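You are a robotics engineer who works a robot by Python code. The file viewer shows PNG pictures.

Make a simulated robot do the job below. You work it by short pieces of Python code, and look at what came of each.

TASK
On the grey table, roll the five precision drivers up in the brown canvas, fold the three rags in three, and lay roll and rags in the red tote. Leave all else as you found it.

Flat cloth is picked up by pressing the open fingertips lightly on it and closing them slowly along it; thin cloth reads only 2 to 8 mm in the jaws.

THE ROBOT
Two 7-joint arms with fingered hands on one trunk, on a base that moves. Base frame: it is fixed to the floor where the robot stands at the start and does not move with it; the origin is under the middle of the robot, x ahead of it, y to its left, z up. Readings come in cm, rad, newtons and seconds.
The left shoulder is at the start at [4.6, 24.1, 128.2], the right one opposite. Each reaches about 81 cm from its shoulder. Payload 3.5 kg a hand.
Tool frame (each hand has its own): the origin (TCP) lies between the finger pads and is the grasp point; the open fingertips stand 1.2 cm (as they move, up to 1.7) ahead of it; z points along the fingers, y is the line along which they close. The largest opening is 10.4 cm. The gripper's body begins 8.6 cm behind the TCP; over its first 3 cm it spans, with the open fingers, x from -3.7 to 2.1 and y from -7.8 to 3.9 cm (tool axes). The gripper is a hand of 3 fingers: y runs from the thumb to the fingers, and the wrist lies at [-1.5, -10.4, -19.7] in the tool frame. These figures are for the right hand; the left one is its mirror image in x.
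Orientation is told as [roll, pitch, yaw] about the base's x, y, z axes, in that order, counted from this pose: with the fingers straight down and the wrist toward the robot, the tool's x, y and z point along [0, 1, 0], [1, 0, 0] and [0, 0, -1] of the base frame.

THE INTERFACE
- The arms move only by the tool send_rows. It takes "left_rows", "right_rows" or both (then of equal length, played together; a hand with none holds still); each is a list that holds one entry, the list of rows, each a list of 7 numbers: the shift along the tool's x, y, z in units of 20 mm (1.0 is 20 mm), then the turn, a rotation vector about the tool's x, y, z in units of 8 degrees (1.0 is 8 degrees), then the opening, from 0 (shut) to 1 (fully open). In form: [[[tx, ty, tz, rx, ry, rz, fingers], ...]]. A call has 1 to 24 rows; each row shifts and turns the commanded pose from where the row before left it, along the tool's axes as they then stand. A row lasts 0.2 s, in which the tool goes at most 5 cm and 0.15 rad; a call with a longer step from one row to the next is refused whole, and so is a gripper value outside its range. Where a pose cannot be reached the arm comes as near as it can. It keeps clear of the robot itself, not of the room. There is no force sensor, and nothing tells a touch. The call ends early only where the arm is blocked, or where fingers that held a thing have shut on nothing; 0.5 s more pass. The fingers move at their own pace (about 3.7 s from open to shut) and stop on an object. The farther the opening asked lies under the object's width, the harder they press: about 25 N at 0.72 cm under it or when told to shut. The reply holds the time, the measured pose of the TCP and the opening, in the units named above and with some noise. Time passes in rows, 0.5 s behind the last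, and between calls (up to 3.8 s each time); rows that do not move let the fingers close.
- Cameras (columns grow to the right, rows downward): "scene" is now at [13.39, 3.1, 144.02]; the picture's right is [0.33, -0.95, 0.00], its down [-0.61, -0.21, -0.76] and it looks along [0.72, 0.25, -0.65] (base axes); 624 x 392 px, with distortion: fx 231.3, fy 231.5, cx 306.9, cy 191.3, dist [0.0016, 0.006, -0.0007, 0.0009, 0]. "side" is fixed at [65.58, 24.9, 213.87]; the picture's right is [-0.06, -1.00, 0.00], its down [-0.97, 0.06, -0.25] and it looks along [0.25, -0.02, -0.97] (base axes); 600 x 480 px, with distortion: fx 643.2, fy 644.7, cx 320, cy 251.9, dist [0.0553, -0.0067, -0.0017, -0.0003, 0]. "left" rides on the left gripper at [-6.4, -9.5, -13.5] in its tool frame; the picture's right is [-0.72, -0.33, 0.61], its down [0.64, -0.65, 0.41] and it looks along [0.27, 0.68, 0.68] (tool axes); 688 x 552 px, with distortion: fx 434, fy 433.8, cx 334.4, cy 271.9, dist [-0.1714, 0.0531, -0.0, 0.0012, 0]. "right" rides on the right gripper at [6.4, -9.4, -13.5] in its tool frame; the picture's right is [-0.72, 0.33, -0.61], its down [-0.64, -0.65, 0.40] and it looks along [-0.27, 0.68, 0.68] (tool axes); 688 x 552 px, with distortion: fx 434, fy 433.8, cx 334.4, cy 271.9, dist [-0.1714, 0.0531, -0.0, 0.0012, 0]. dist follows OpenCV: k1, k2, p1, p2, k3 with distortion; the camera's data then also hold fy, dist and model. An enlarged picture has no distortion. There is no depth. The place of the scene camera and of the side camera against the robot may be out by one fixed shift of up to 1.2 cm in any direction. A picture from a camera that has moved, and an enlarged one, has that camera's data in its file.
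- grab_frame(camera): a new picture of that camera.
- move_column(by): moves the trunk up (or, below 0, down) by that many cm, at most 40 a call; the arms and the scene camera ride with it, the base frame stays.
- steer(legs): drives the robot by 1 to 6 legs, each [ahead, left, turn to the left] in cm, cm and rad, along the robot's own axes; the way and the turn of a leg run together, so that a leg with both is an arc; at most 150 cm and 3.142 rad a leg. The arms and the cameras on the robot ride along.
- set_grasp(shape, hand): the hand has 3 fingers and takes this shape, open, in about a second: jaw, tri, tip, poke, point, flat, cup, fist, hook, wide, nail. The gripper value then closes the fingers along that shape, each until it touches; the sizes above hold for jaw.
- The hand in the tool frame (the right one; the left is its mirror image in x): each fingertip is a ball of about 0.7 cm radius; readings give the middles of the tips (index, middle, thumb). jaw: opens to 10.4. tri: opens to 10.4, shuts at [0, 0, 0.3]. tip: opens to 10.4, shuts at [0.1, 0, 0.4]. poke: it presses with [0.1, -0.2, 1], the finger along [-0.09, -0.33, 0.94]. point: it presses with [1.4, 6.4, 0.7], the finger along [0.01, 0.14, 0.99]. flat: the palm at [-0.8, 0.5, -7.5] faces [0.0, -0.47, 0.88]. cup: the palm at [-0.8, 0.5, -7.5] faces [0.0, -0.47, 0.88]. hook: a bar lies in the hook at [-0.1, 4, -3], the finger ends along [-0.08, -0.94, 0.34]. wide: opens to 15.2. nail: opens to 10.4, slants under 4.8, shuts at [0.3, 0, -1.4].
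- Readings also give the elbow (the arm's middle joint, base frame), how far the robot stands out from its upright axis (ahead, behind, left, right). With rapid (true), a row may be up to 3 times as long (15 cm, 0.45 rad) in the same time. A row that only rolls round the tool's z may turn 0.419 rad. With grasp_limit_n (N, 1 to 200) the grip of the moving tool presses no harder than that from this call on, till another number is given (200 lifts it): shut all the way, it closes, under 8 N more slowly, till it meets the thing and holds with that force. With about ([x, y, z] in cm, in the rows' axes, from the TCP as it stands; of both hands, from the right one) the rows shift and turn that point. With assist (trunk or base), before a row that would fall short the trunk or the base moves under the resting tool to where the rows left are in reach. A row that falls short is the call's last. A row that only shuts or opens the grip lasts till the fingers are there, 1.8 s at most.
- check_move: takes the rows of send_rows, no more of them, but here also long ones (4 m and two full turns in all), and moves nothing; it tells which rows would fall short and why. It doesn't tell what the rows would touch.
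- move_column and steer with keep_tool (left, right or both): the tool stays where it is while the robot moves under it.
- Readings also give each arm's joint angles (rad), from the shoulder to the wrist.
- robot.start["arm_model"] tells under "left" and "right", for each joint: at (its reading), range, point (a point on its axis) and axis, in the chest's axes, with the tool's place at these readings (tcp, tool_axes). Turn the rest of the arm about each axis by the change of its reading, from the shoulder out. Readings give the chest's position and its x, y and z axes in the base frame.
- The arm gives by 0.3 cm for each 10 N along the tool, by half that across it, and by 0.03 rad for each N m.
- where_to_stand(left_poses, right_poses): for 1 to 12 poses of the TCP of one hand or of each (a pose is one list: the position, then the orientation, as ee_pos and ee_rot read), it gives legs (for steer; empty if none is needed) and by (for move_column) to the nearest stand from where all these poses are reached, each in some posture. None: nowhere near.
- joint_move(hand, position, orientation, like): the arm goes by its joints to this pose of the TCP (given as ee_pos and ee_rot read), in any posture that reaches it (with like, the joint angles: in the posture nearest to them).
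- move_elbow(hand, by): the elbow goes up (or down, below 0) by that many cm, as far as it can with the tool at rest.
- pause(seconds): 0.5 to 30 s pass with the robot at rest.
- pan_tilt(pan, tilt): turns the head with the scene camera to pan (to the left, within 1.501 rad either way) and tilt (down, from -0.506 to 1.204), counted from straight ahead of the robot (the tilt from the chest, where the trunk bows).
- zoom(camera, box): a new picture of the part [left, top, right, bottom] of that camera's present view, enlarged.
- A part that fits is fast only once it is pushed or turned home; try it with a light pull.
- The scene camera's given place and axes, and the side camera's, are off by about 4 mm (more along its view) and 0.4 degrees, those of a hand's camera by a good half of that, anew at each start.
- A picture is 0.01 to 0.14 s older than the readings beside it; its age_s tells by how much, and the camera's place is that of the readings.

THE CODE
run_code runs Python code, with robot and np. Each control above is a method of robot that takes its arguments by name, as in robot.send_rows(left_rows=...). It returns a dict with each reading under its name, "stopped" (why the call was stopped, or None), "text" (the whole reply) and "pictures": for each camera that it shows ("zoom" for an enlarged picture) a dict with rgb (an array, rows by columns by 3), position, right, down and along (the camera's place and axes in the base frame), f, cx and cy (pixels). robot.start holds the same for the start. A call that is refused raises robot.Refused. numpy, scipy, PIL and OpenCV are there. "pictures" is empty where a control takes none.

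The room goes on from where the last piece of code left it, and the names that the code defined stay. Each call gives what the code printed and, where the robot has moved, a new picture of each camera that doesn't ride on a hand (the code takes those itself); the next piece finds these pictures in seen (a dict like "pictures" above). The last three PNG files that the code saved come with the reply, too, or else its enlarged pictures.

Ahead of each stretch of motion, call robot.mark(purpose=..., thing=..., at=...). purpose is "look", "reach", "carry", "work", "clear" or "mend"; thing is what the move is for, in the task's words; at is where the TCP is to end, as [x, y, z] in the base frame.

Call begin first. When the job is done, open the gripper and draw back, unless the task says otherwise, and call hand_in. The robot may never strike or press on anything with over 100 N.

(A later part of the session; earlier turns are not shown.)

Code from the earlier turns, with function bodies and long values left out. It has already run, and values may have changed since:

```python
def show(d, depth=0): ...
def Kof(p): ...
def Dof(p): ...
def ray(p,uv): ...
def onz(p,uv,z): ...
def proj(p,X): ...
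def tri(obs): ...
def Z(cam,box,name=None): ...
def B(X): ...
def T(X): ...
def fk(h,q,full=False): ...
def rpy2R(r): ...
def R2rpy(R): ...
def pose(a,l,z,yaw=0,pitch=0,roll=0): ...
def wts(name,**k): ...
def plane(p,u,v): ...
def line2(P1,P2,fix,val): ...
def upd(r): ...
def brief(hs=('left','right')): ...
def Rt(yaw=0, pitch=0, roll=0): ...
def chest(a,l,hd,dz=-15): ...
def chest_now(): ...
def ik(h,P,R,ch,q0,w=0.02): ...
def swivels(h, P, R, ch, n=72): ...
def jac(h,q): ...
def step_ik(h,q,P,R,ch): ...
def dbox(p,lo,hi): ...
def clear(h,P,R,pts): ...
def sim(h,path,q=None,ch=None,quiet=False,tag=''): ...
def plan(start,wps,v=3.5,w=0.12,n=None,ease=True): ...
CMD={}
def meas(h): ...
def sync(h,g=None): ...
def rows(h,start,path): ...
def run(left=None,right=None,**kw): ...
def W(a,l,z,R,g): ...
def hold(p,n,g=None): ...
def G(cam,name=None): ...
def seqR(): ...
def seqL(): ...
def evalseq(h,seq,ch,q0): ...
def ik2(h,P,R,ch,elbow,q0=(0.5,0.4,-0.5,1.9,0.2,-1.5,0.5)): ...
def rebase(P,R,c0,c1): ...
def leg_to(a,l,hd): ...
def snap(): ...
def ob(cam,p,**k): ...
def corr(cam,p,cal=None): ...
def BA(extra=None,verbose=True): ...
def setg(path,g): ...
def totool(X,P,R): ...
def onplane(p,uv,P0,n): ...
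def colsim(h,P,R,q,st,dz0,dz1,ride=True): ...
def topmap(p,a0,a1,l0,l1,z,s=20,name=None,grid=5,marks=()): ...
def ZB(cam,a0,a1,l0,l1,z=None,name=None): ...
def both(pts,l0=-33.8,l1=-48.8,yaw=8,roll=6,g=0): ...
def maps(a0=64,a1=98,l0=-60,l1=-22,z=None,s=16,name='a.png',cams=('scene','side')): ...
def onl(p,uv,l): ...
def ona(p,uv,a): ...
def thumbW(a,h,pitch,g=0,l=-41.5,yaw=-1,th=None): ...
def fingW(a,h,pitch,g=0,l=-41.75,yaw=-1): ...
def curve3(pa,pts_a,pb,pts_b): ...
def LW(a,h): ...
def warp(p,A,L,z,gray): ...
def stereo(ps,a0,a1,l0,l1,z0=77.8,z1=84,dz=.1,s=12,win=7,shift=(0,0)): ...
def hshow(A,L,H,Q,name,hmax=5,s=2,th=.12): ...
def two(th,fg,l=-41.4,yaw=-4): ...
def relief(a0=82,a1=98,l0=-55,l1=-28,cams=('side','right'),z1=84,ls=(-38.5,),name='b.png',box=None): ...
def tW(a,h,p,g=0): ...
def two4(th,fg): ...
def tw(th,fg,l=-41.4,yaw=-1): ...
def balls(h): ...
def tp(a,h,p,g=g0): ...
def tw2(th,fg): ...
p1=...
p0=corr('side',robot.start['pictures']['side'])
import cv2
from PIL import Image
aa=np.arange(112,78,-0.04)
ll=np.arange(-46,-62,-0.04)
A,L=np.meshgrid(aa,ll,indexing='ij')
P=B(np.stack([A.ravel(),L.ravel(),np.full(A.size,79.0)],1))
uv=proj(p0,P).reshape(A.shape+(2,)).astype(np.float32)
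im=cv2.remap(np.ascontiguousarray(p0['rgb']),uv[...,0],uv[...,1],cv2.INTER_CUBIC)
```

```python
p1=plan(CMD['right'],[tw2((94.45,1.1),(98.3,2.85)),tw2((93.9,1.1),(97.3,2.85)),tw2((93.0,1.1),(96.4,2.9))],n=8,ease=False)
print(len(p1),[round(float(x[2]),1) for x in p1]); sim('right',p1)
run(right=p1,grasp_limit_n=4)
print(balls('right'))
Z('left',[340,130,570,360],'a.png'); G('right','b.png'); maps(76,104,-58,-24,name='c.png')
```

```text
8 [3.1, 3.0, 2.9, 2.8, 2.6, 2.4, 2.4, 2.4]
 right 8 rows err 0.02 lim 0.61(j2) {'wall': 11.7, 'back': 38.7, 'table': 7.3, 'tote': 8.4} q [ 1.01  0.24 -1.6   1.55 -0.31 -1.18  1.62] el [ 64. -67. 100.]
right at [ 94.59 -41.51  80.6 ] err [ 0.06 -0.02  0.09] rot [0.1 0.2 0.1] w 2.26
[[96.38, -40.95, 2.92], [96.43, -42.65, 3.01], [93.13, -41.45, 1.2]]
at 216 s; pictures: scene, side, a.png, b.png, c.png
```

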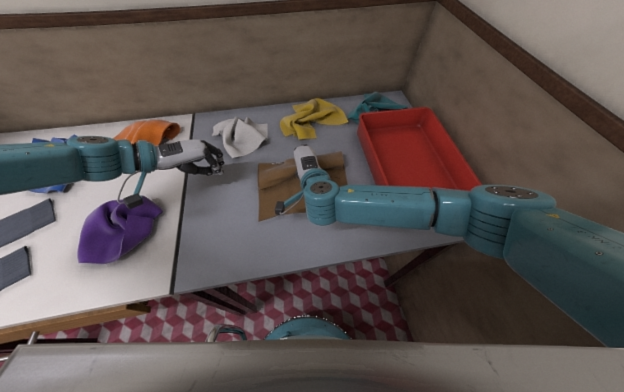

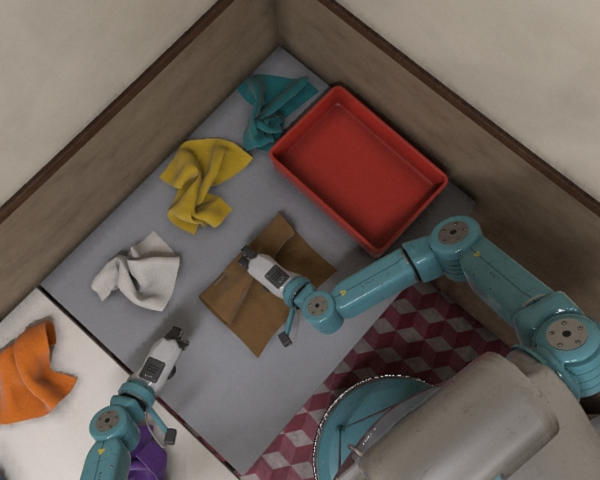

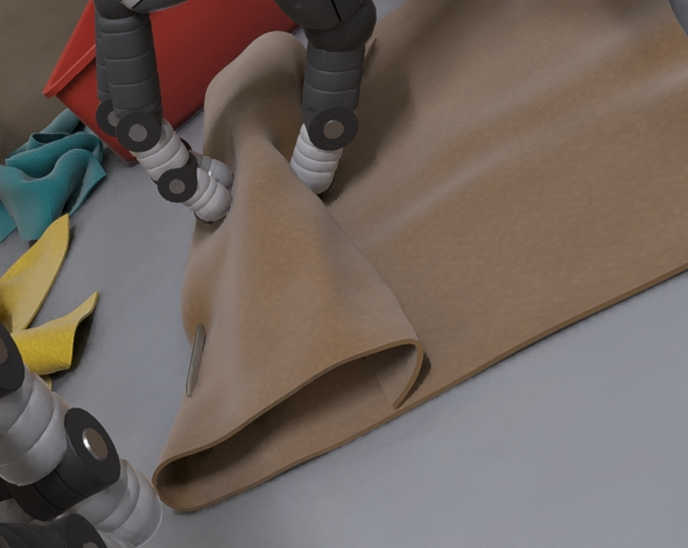

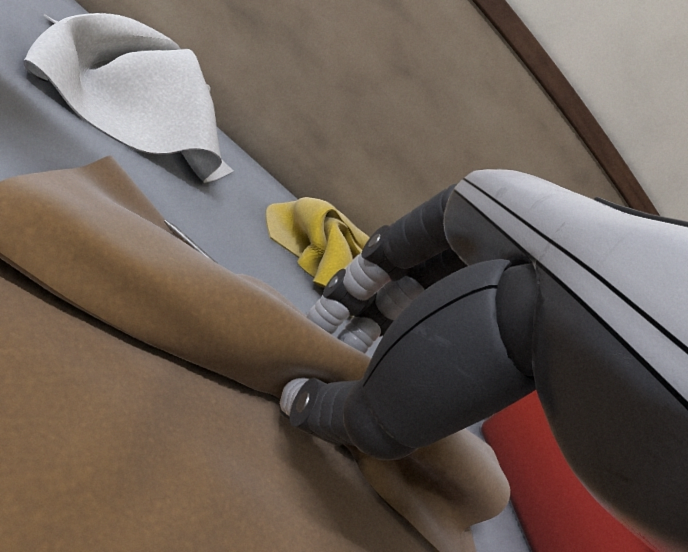

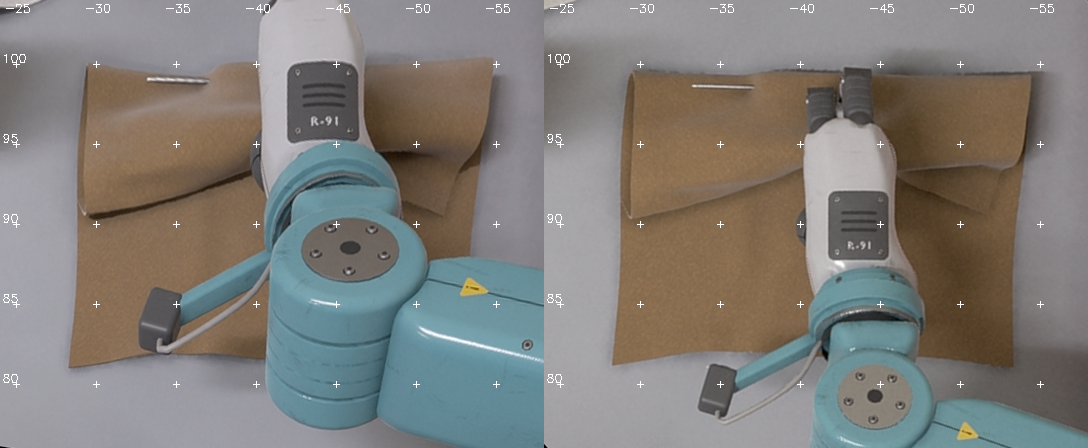

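```python
p1=plan(CMD['right'],[tw2((90.6,1.3),(95.0,2.87)),tw2((87.4,1.8),(92.6,2.9))],n=8,ease=False)
print(len(p1),[round(float(x[2]),1) for x in p1]); sim('right',p1)
run(right=p1,grasp_limit_n=4)
print(balls('right'))
Z('left',[350,130,580,360],'a.png'); G('right','b.png'); maps(76,104,-58,-24,name='c.png')
```

```text
8 [2.6, 2.8, 3.0, 3.2, 3.4, 3.5, 3.7, 3.9]
 right 8 rows err 0.00 lim 0.64(j2) {'wall': 10.4, 'back': 41.1, 'table': 7.9, 'tote': 8.8} q [ 1.06  0.28 -1.55  1.71  0.07 -1.31  1.44] el [ 65. -68. 101.]
right at [ 89.92 -41.55  80.85] err [-0.01 -0.05 -0.04] rot [0.  0.1 0.1] w 3.92
[[92.61, -40.99, 2.82], [92.62, -42.7, 2.91], [87.36, -41.55, 1.8]]
at 218 s; pictures: scene, side, a.png, b.png, c.png
```

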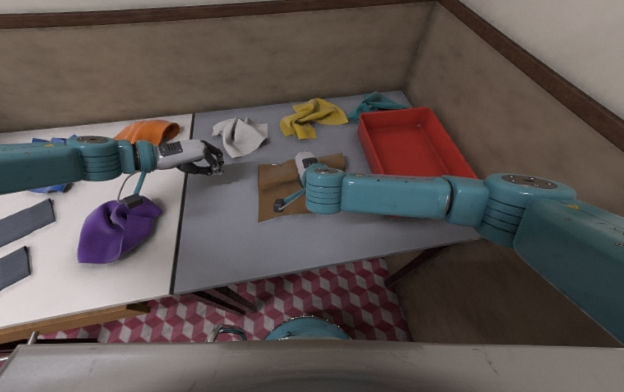

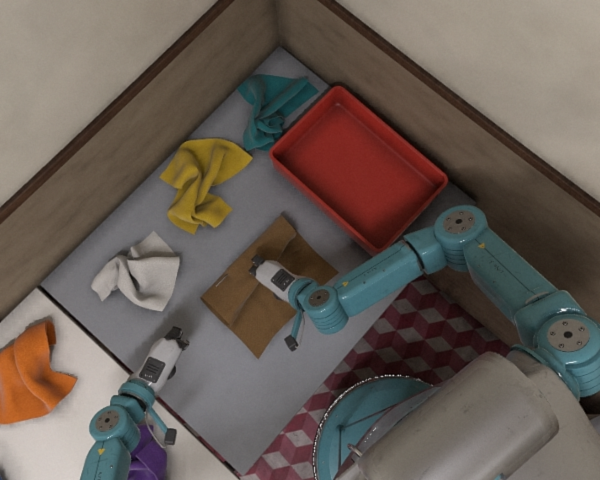

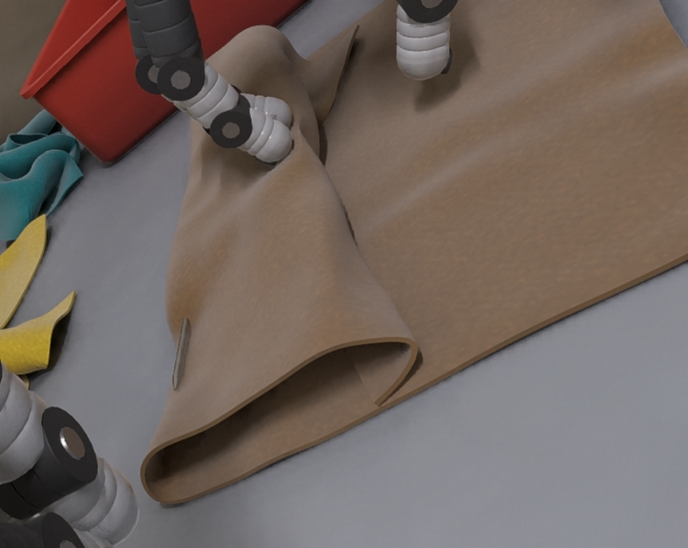

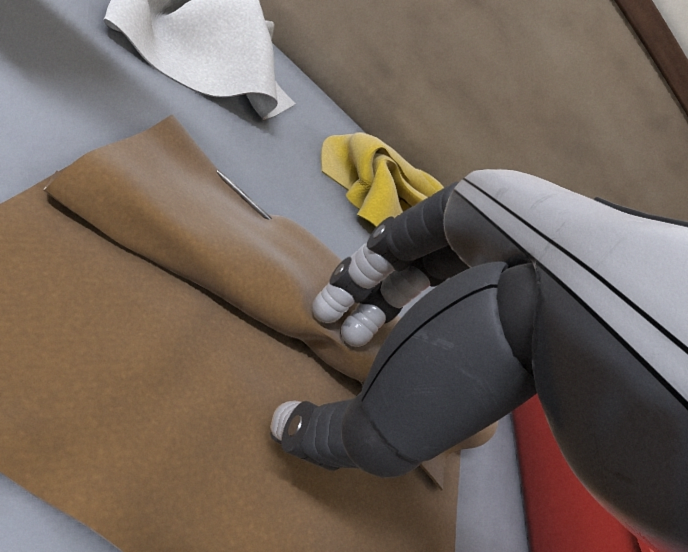

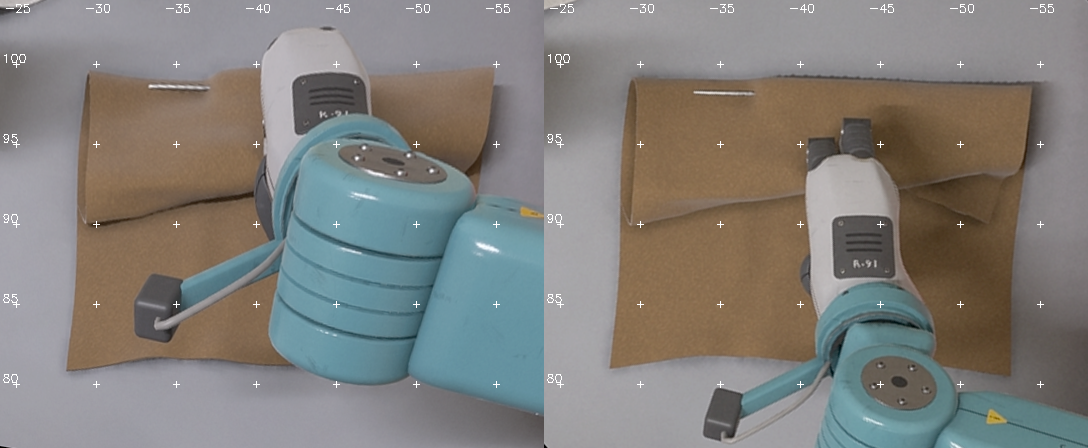

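```python
def fw(a,h,p,g=3.9,l=-41.7): return thumbW(a,h,p,g,l=l,yaw=-1,th=(-.25,g/2+.68,.42))
p1=plan(CMD['right'],[fw(93.8,4.0,-2),fw(97.3,4.0,8),fw(98.2,3.0,10)],v=1.6,w=.09)
p2=plan(p1[-1],[fw(98.1,2.5,10),fw(97.2,2.45,10),fw(93.6,2.45,9)],n=9,ease=False)
print(len(p1),len(p2)); sim('right',p1+p2)
run(right=p1+p2,grasp_limit_n=6)
print(balls('right'))
Z('left',[350,130,580,360],'a.png'); G('right','b.png'); maps(76,104,-58,-24,name='c.png')
```

```text
7 9
 right 16 rows err 0.02 lim 0.47(j2) {'wall': 10.4, 'back': 30.7, 'table': 12.5, 'tote': 11.6} q [ 1.19  0.17 -1.43  1.44  0.62 -1.33  1.14] el [ 68. -66. 105.]
right at [ 91.1  -41.47  81.47] err [ 0.02 -0.07 -0.01] rot [-0.1  0.1  0. ] w 3.92
[[93.66, -40.92, 2.42], [93.55, -42.63, 2.47], [88.41, -41.47, 3.43]]
at 222 s; pictures: scene, side, a.png, b.png, c.png
```

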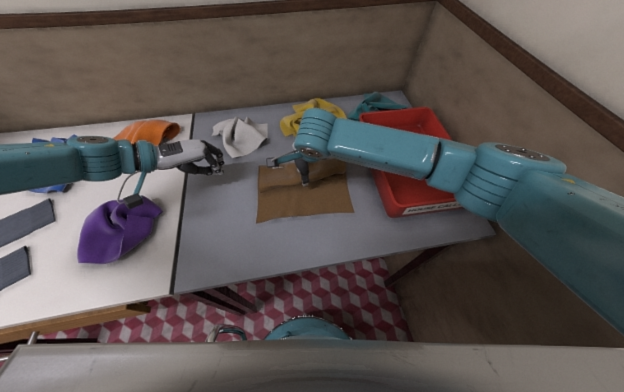

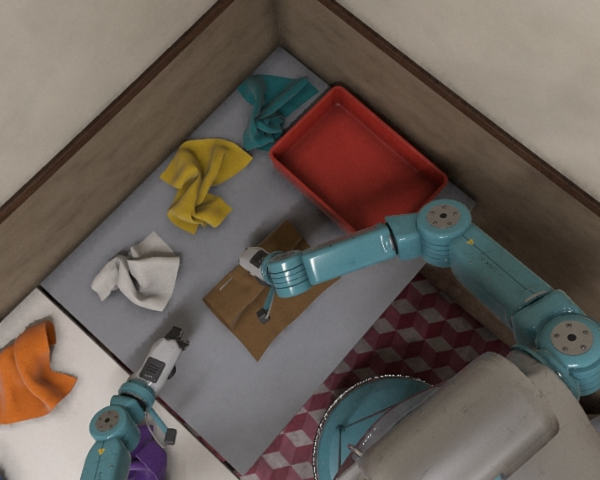

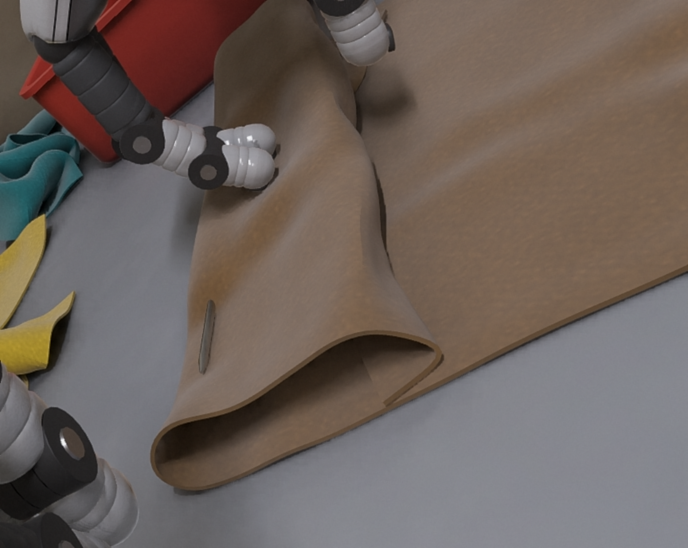

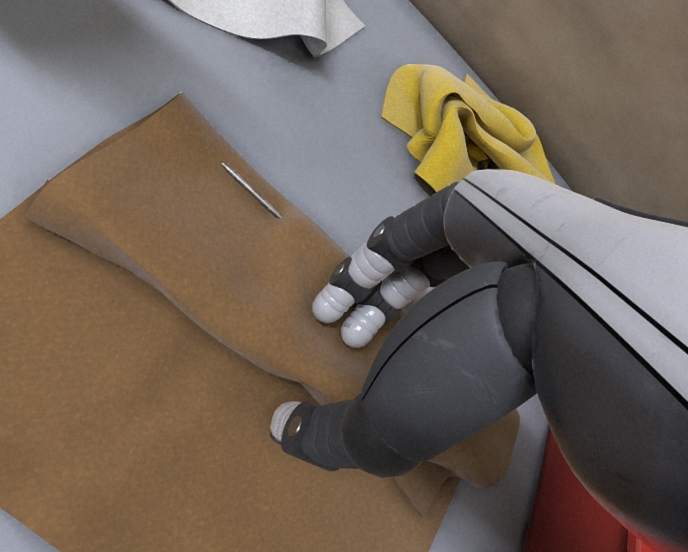

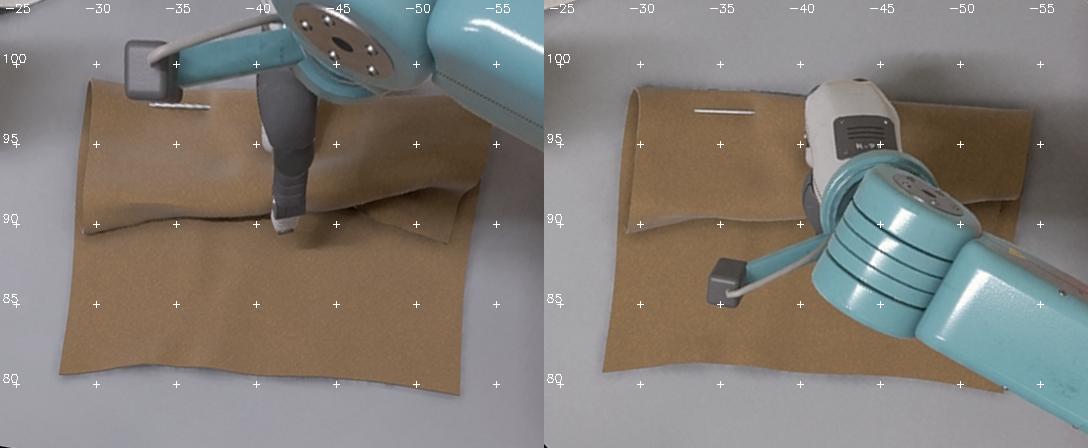

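```python
p2=plan(CMD['right'],[fw(93.5,2.05,8),fw(93.0,2.03,8),fw(90.6,2.03,7)],n=8,ease=False)
run(right=p2,grasp_limit_n=6)
print(balls('right'))
Z('left',[350,130,580,360],'a.png'); G('right','b.png'); maps(76,104,-58,-24,name='c.png')
```

```text
right at [ 88.15 -41.41  81.01] err [ 0.1  -0.    0.04] rot [-0.  -0.1  0. ] w 3.96
[[90.8, -40.97, 1.97], [90.63, -42.56, 2.11], [85.45, -41.4, 2.86]]
at 224 s; pictures: scene, side, a.png, b.png, c.png
```

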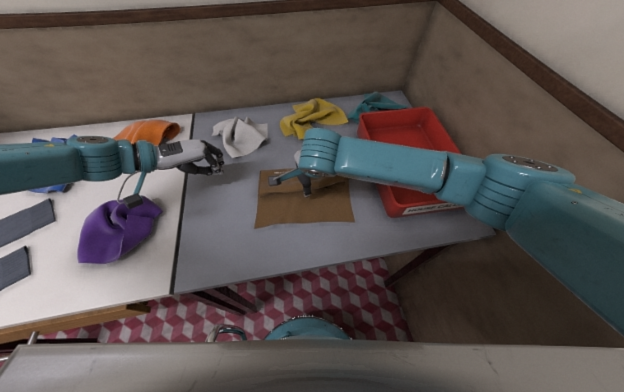

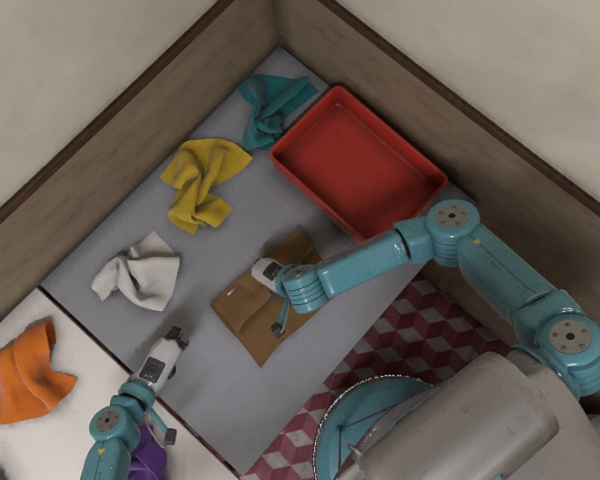

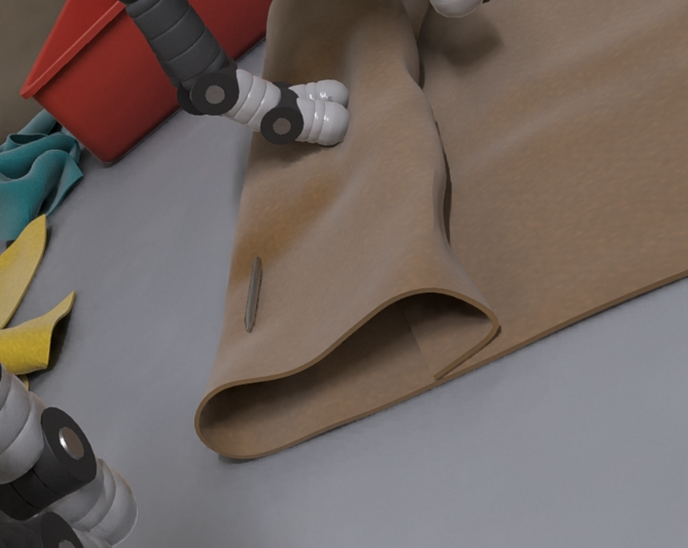

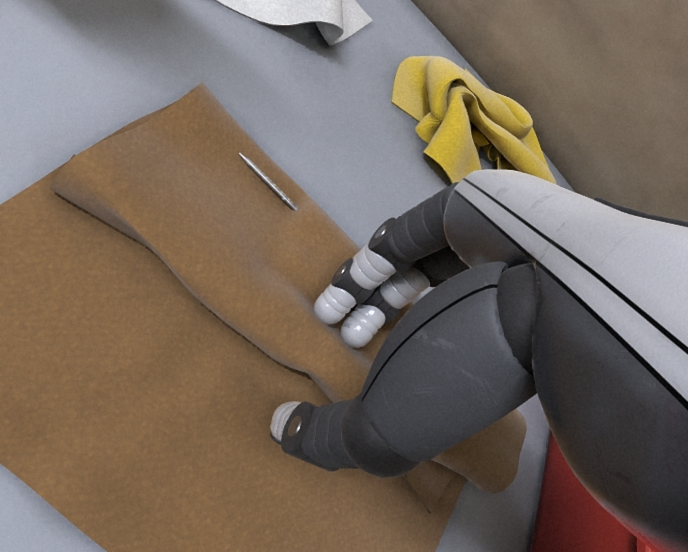

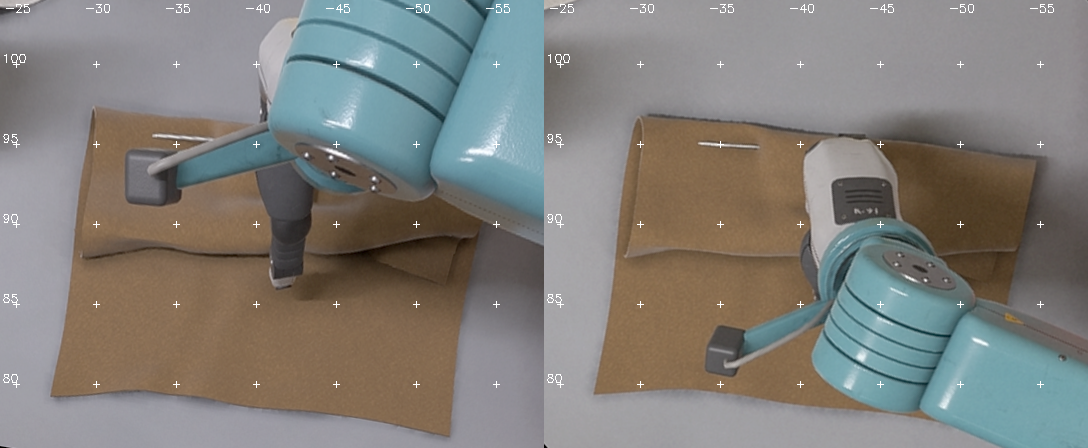

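```python
def tw3(th,fg): return two(th,fg,l=-41.75-0.09*((th[0]+fg[0])/2-91.5),yaw=-5)
pa=plan(CMD['right'],[tw3((85.7,3.2),(91.6,3.6)),tw3((86.5,2.7),(96.1,3.0))],n=8,ease=False)
pa=[(p,R,min(8.2,3.9+0.6*(i+1))) for i,(p,R,g) in enumerate(pa)]
pb=plan(pa[-1],[tw3((86.8,1.05),(96.45,0.98))],n=4)
pc=plan(pb[-1],[tw3((87.4,1.03),(96.1,0.98)),tw3((89.0,1.03),(96.0,0.98))],n=7,ease=False)
sim('right',pa+pb+pc)
robot.mark(purpose='work',thing='brown canvas roll',at=B(pc[-1][0]).tolist())
run(right=pa+pb+pc,grasp_limit_n=9)
print(balls('right'))
Z('left',[370,110,620,360],'a.png'); G('right','b.png'); maps(74,102,-58,-24,name='c.png')
```

```text
 right 19 rows err 0.02 lim 0.58(j6) {'wall': 10.9, 'back': 36.8, 'table': 12.6, 'tote': 11.8} q [ 1.14  0.18 -1.48  1.46  0.39 -1.27  1.31] el [ 67. -66. 103.]
right at [ 92.48 -41.87  79.6 ] err [-0.02 -0.03  0.05] rot [ 0.   0.4 -0. ] w 4.55
[[95.65, -41.51, 0.98], [95.55, -43.21, 1.05], [90.0, -41.62, 1.21]]
at 230 s; pictures: scene, side, a.png, b.png, c.png
```

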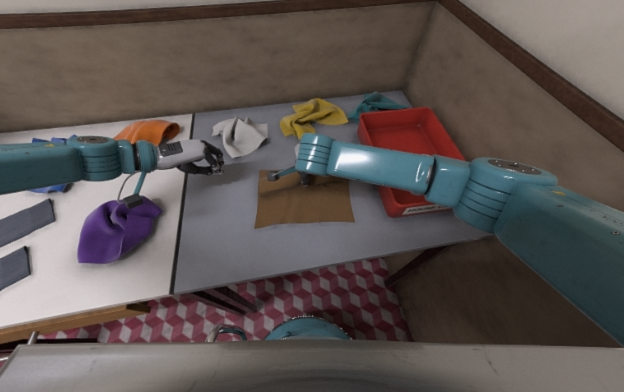

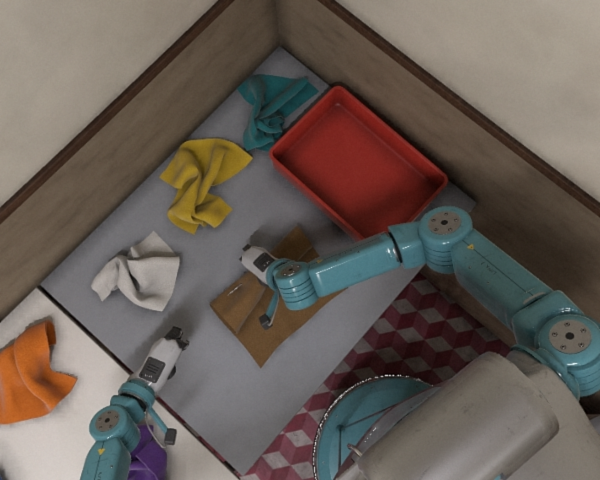

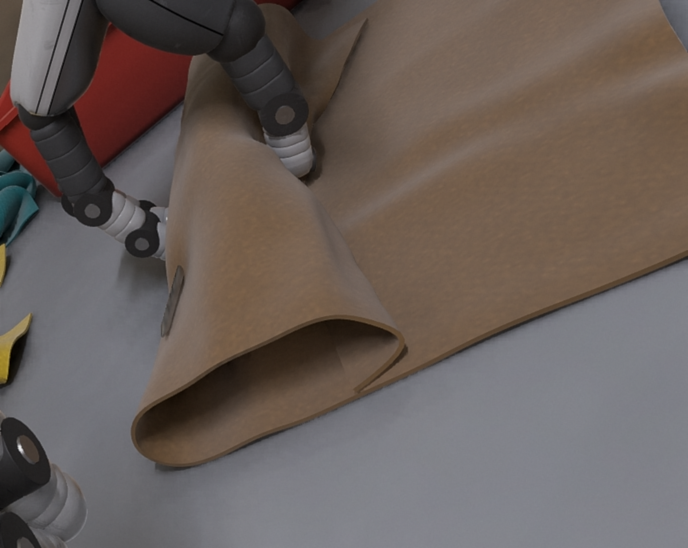

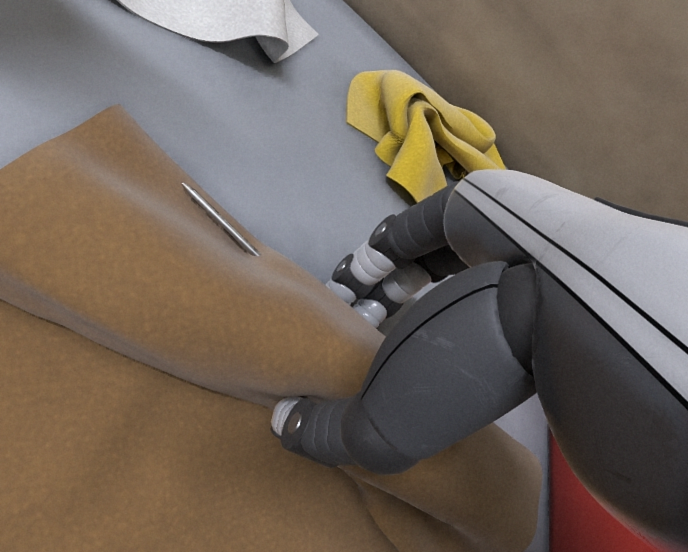

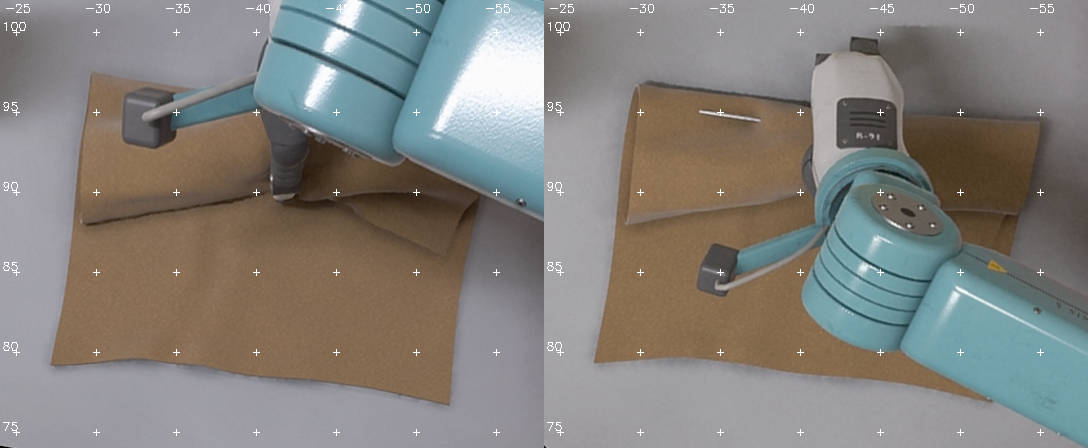

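```python
zL=corr('left',Z('left',[430,135,540,223],'a.png')); zR=corr('right',Z('right',[180,330,460,552],'b.png')); zS=ZB('scene',84,94,-54,-36,name='c.png')
```

```text
at 230 s; pictures: a.png, b.png, c.png
```

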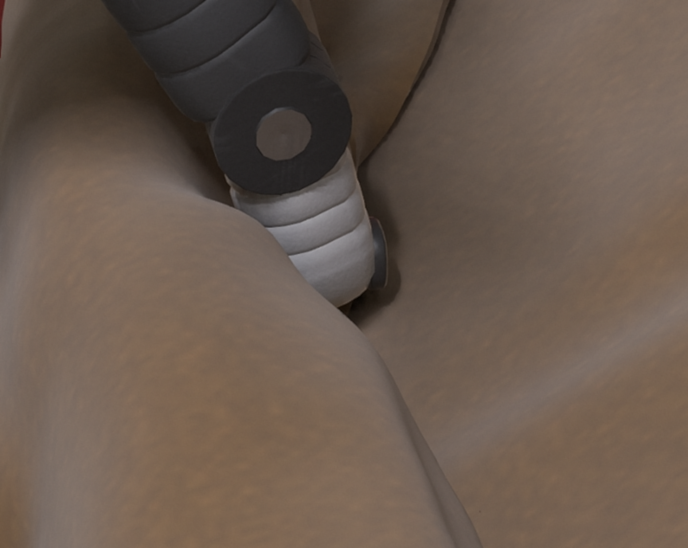

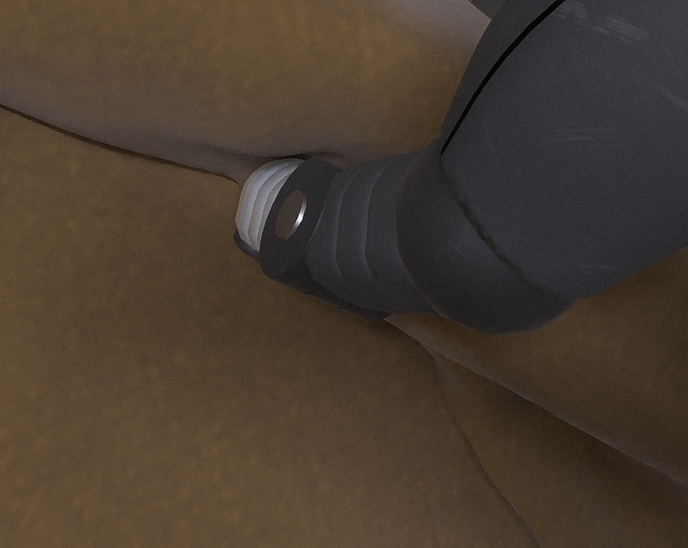

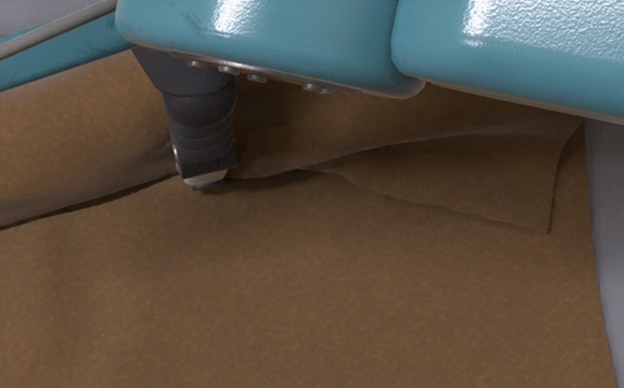

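```python
pc=plan(CMD['right'],[tw3((90.5,1.0),(96.1,0.98))],n=5,ease=False)
pd=plan(pc[-1],[tw3((91.2,1.0),(97.0,1.0)),tw3((91.4,1.0),(98.6,1.1))],n=6,ease=False)
print([round(float(x[2]),2) for x in pc+pd])
run(right=pc+pd,grasp_limit_n=9)
print(balls('right'))
Z('left',[350,110,620,360],'a.png'); G('right','b.png'); maps(74,102,-58,-24,name='c.png')
```

```text
[5.27, 4.99, 4.71, 4.43, 4.15, 4.22, 4.28, 4.35, 4.82, 5.28, 5.75]
right at [ 94.99 -42.08  79.65] err [-0.01 -0.02  0.05] rot [-0.2  0.1 -0. ] w 5.59
[[98.55, -41.82, 1.13], [98.47, -43.58, 1.17], [91.29, -41.73, 1.0]]
at 233 s; pictures: scene, side, a.png, b.png, c.png
```

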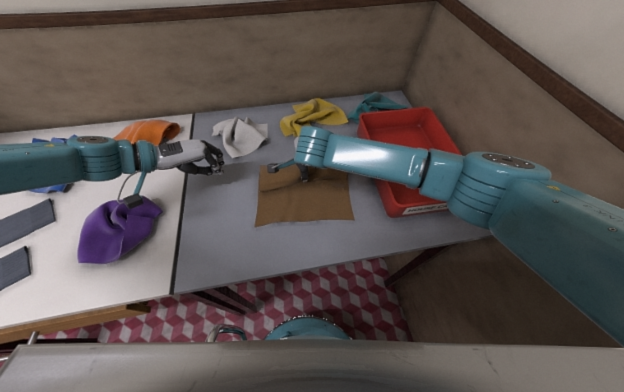

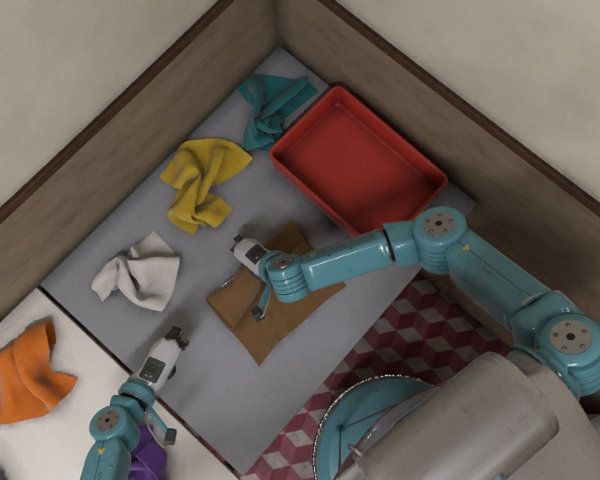

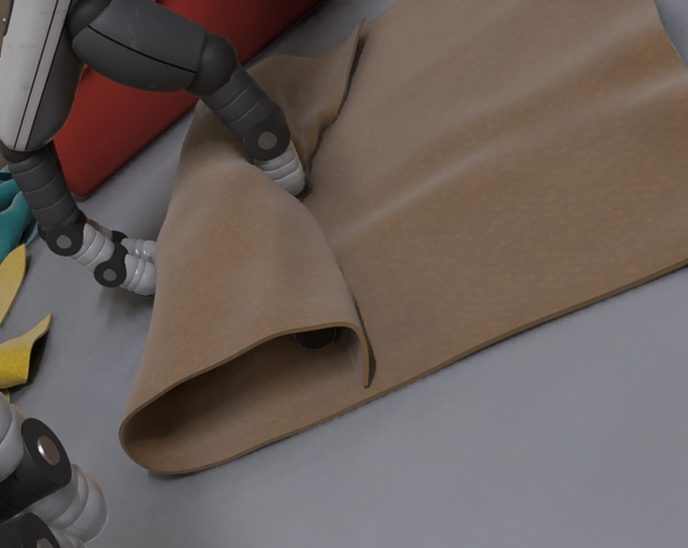

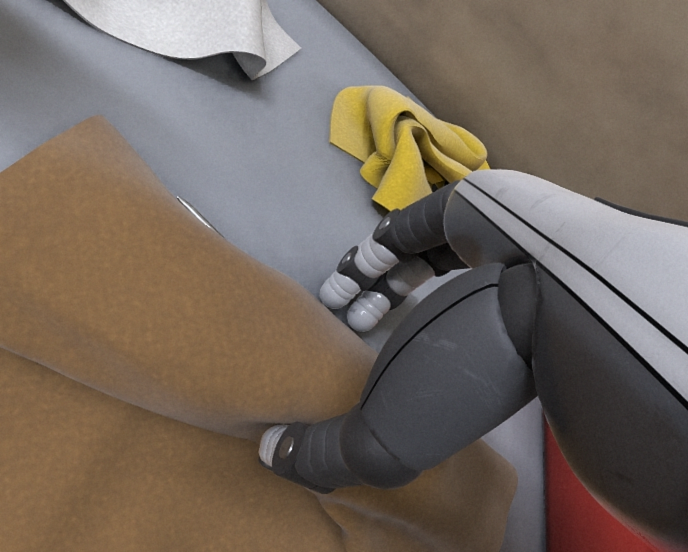

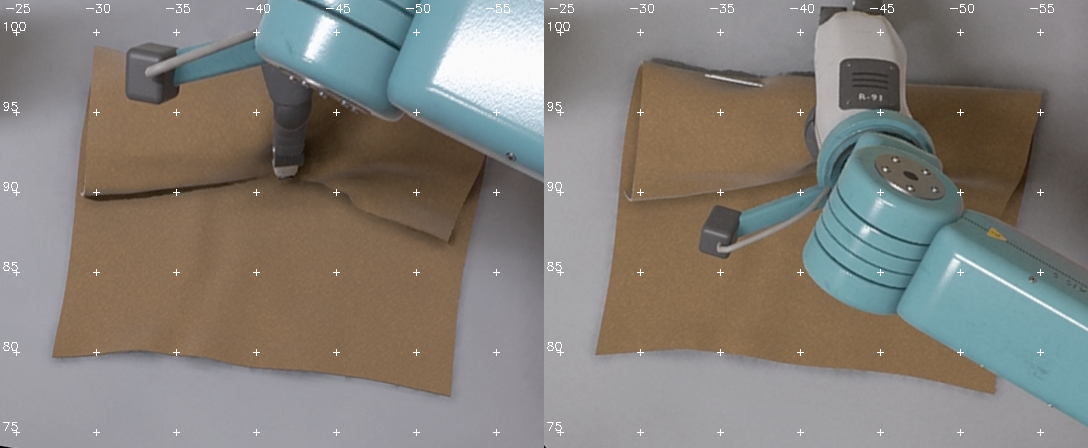

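```python
zL=corr('left',Z('left',[385,225,515,329],'a.png')); zR=corr('right',Z('right',[0,300,460,552],'b.png')); zS=ZB('scene',84,99,-54,-27,name='c.png')
pL=corr('left',G('left'))
print(pL['position'],T(pL['position']))
```

```text
[64.84 51.55 93.45] [82.3  -9.4  93.45]
at 233 s; pictures: a.png, b.png, c.png
```

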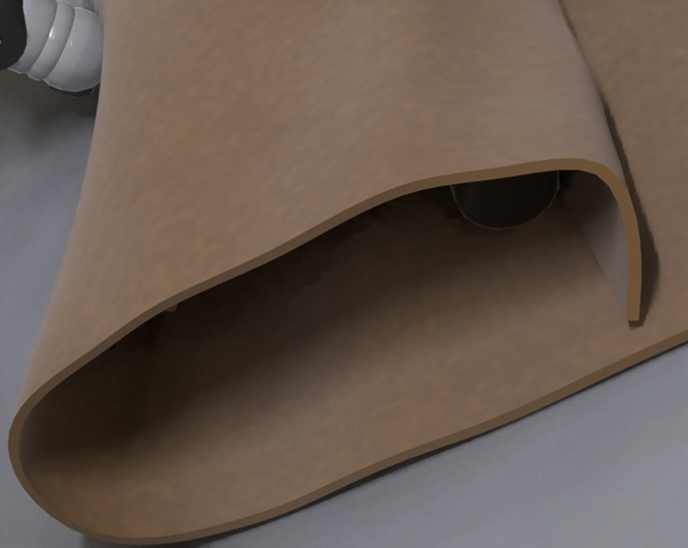

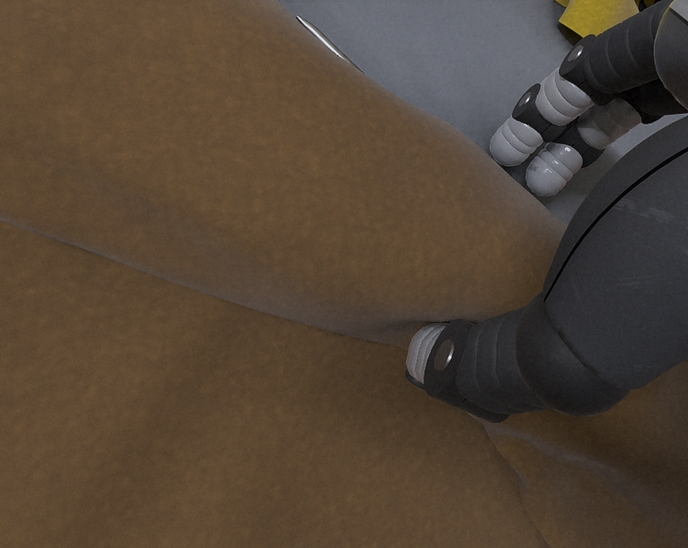

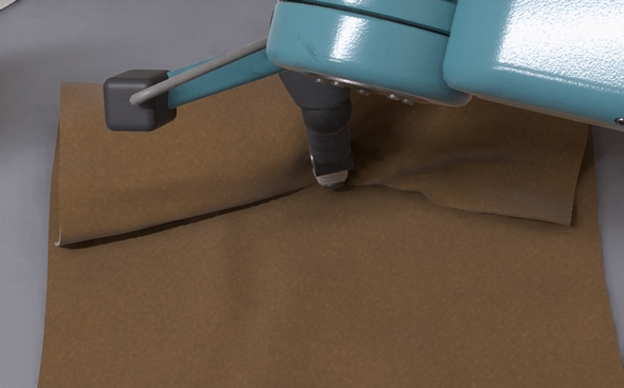

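```python
for z in (78.9,79.1,79.5,80.0):
    c=onz(zL,(505,181),z);print(z,c.round(2),'dia',np.linalg.norm(B(c)-zL['position'])*108/zL['f'])
print(onz(zL,(172,306),79.0).round(2), onz(zL,(634,322),78.6).round(2))
from PIL import Image
im=np.clip((zL['rgb'].astype(float)/90)**0.7*255,0,255).astype(np.uint8);Image.fromarray(im).save('a.png')
```

```text
78.9 [87.15 41.63 78.9 ] dia 2.614480162019141
79.1 [86.85 41.77 79.1 ] dia 2.6169016296560814
79.5 [86.23 42.04 79.5 ] dia 2.622158083452543
80.0 [85.47 42.38 80.  ] dia 2.6294996517575573
[91.94 44.32 79.  ] [84.04 43.11 78.6 ]
at 233 s; pictures: a.png
```

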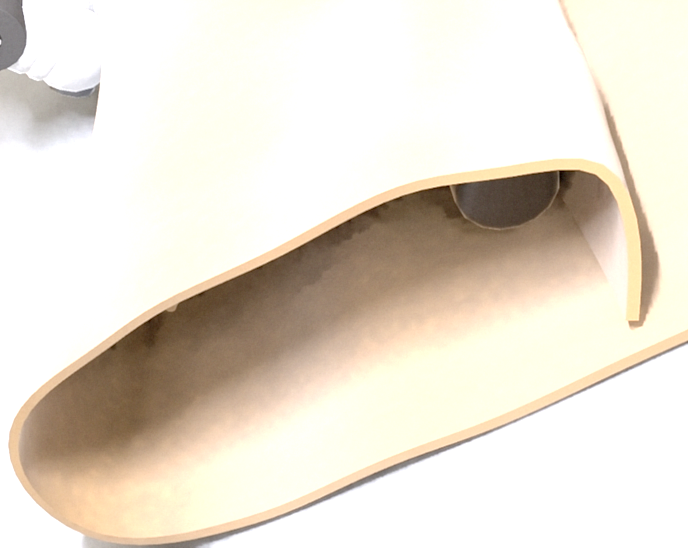

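```python
def edge_a(cam,ls,a0,a1,z=78.35):
    p=ZB(cam,a0,a1,min(ls)-2,max(ls)+2);out=[]
    for l in ls:
        aa=np.arange(a0,a1,.05);uv=proj(p,B([[a,l,z] for a in aa])).astype(np.float32)
        c=cv2.remap(np.ascontiguousarray(p['rgb']),uv[:,:1],uv[:,1:],cv2.INTER_LINEAR)[:,0].astype(float)
        br=(c[:,0]-c[:,2])/(c.sum(1)+1)>0.1
        i=np.argmax(br);out.append(round(aa[i],2))
    return out
ls=[-29,-31,-32.3,-34,-40,-46,-47.3,-49,-51]
print(edge_a('scene',ls,74,84));print(edge_a('side',ls,74,84))
```

```text
[np.float64(79.85), np.float64(80.05), np.float64(80.15), np.float64(80.05), np.float64(79.1), np.float64(78.55), np.float64(78.35), np.float64(78.0), np.float64(77.55)]
[np.float64(80.0), np.float64(80.15), np.float64(80.25), np.float64(80.15), np.float64(79.25), np.float64(78.7), np.float64(78.5), np.float64(78.15), np.float64(77.65)]
at 233 s; pictures: 521_zoom.png, 523_zoom.png
```

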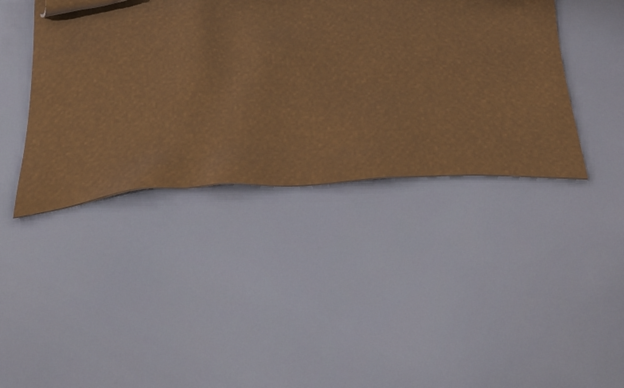

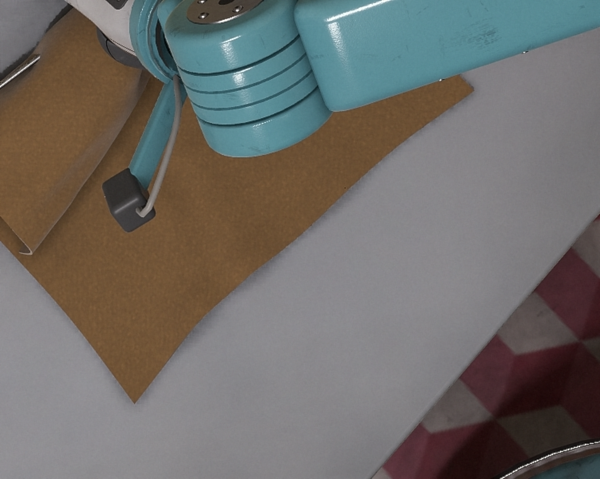

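```python
O=np.array([79.25,-39.8]);ps=np.radians(-6);u_=np.array([np.cos(ps),np.sin(ps)]);v_=np.array([-np.sin(ps),np.cos(ps)])
def cw(h,s,z,p,g,v=7.5):
    sg=1 if h=='left' else -1
    q=O+u_*s+v_*v*sg
    return W(q[0],q[1],z,Rt(-6-8*sg,p,-6*sg),g)
ra=plan(CMD['right'],[tw3((90.6,1.6),(98.5,2.2)),tw3((89.3,4.6),(97.4,5.6)),W(88,-45,85,Rt(-2,-3,3),4),cw('right',2.5,82.0,-1.5,2.2),cw('right',2.5,80.2,-1.5,2.2)],v=2.2)
n=len(ra)
la=plan(CMD['left'],[W(86,-24,86,Rt(-48,-14,-2),2.2),cw('left',2.5,82.3,-1.5,2.2),cw('left',2.5,80.2,-1.5,2.2)],n=max(n,16))
ra=plan(CMD['right'],[tw3((90.6,1.6),(98.5,2.2)),tw3((89.3,4.6),(97.4,5.6)),W(88,-45,85,Rt(-2,-3,3),4),cw('right',2.5,82.0,-1.5,2.2),cw('right',2.5,80.2,-1.5,2.2)],n=len(la))
print(n,len(la),[round(float(x[2]),1) for x in ra])
wr=[(3.6,79.15,-1.5),(4.6,82.0,-1),(6.8,85.0,1),(10,86.9,4),(13.2,87.2,7),(16.3,85.9,10),(17.9,83.8,12)]
rb=plan(ra[-1],[cw('right',s,z,p,0) for s,z,p in wr],n=20);lb=plan(la[-1],[cw('left',s,z,p,0) for s,z,p in wr],n=20)
sim('right',ra);sim('right',ra+rb);sim('left',la);sim('left',la+lb)
r=robot.check_move(left_rows=[rows('left',CMD['left'],la)],right_rows=[rows('right',CMD['right'],ra)]);print(r['text'][:400])
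for (pl,Rl,_),(pr,Rr,_) in zip(la,ra):
    cl=pl+Rl@np.array([-6.4,-9.5,-13.5]);cr=pr+Rr@np.array([6.4,-9.4,-13.5]);print(np.linalg.norm(cl-cr).round(1),end=' ')
```

```text
11 16 [6.0, 6.5, 6.6, 6.7, 6.3, 5.6, 5.0, 4.3, 3.9, 3.5, 3.2, 2.9, 2.5, 2.2, 2.2, 2.2]
 right 16 rows err 0.02 lim 0.41(j4) {'wall': 1.3, 'back': 35.2, 'table': 12.5, 'tote': 9.5} q [ 1.01  0.62 -1.52  2.06  0.27 -1.24  1.39] el [ 60. -77. 103.]
 right 36 rows err 0.02 lim 0.41(j4) {'wall': 1.3, 'back': 29.4, 'table': 11.8, 'tote': 8.6} q [ 1.3   0.31 -1.39  1.26  0.94 -1.12  0.83] el [ 68. -70. 108.]
 left 16 rows err 0.02 lim 0.22(j4) {'wall': 47.6, 'back': 32.8, 'table': 12.9, 'tote': 24.5} q [ 1.42  0.59 -2.02  2.13  0.29 -1.25  1.91] el [ 78.  -1. 110.]
 left 36 rows err 0.02 lim 0.22(j4) {'wall': 45.1, 'back': 27.1, 'table': 11.8, 'tote': 23.9} q [ 1.61  0.43 -1.91  1.43  1.14 -0.89  1.2 ] el [ 81.  -6. 116.]
every row is in reach
left fingertips at the last pose, as now bent (base frame): [[81.9, 34.7, 79.9], [81.1, 36.3, 79.7], [80.7, 35.1, 79.9]]
right fingertips at the last pose, as now bent (base frame): [[92.8, 26.7, 80.0], [94.0, 25.6, 79.9], [88.3, 21.0, 79.9]]
25.3 24.2 22.8 21.3 20.1 19.4 18.7 17.4 15.5 13.3 11.2 9.6 8.5 8.0 7.9 7.9
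at 233 s; pictures: scene, side
```

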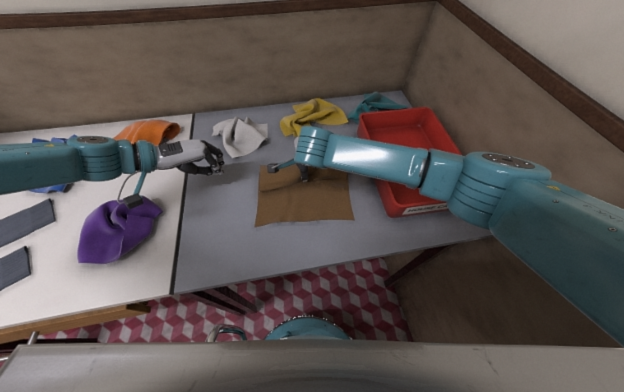

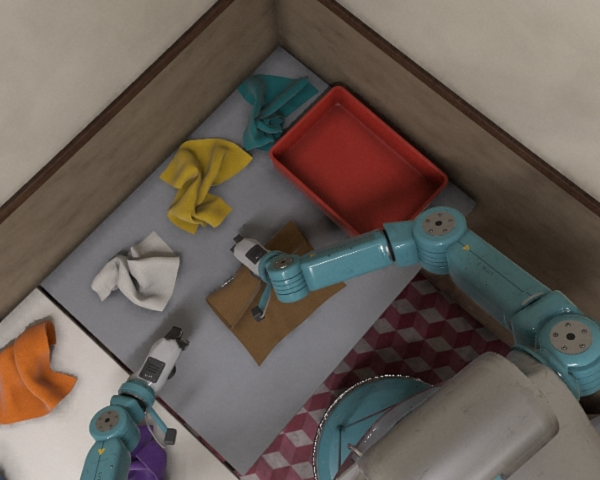

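```python
def cw(h,s,z,p,g):
    v,yw,rl=(8.4,-21,-7) if h=='left' else (-6.4,-7,3)
    q=O+u_*s+v_*v
    return W(q[0],q[1],z,Rt(yw,p,rl),g)
la=plan(CMD['left'],[W(86,-24,86,Rt(-50,-14,-2),2.2),cw('left',2.5,82.3,-1.5,2.2),cw('left',2.5,80.2,-1.5,2.2)],n=15)
ra=plan(CMD['right'],[tw3((90.6,1.6),(98.3,2.2)),tw3((89.5,4.6),(97.0,5.6)),W(88,-44.5,84.8,Rt(-6,-3,2),4),cw('right',2.5,82.0,-1.5,2.2),cw('right',2.5,80.2,-1.5,2.2)],n=len(la))
rb=plan(ra[-1],[cw('right',s,z,p,0) for s,z,p in wr],n=20);lb=plan(la[-1],[cw('left',s,z,p,0) for s,z,p in wr],n=20)
sim('right',ra);sim('right',ra+rb);sim('left',la);sim('left',la+lb)
r=robot.check_move(left_rows=[rows('left',CMD['left'],la)],right_rows=[rows('right',CMD['right'],ra)]);print(r['text'][:100])
for (pl,Rl,_),(pr,Rr,_) in zip(la+lb,ra+rb):
    cl=pl+Rl@np.array([-6.4,-9.5,-13.5]);cr=pr+Rr@np.array([6.4,-9.4,-13.5]);print(np.linalg.norm(cl-cr).round(1),end=' ')
for h,pp,tp_ in (('left',la[-1],[[-.6,1.8,.4],[1.1,1.8,.38],[0,-1.9,.3]]),('right',ra[-1],[[.6,1.8,.42],[-1.1,1.8,.38],[0,-1.9,.33]])):
    print(h,(np.array(tp_)@pp[1].T+pp[0]).round(2).tolist())
```

```text
right 15 rows err 0.02 lim 0.44(j4) {'wall': 4.4, 'back': 35.2, 'table': 12.4, 'tote': 11.9} q [ 1.01  0.5  -1.54  2.03  0.22 -1.46  1.52] el [ 61. -74. 101.]
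 right 35 rows err 0.02 lim 0.44(j4) {'wall': 4.4, 'back': 29.7, 'table': 12.0, 'tote': 11.1} q [ 1.27  0.23 -1.34  1.25  0.8  -1.25  1.  ] el [ 69. -68. 107.]
 left 15 rows err 0.02 lim 0.24(j4) {'wall': 50.0, 'back': 32.8, 'table': 12.8, 'tote': 26.8} q [ 1.47  0.66 -2.08  2.14  0.26 -1.09  1.84] el [ 78.   1. 112.]
 left 35 rows err 0.02 lim 0.24(j4) {'wall': 47.1, 'back': 26.4, 'table': 11.8, 'tote': 26.3} q [ 1.69  0.44 -2.05  1.42  1.29 -0.74  1.05] el [ 81.  -6. 118.]
every row is in reach
left fingertips at the last pose, as now bent (base frame): [[81.2, 35.3, 80.0
25.2 24.1 22.7 21.2 20.0 19.2 18.2 16.4 14.0 11.6 9.4 7.9 7.1 7.1 7.0 7.0 7.0 7.0 7.0 7.0 7.0 6.9 6.9 6.9 6.8 6.7 6.7 6.6 6.5 6.5 6.4 6.3 6.3 6.2 6.2 left [[84.07, -32.96, 79.92], [84.68, -31.38, 79.74], [80.84, -31.06, 79.85]]
right [[82.94, -46.03, 79.86], [82.73, -47.72, 79.81], [79.19, -46.18, 79.82]]
at 233 s; pictures: scene, side
```

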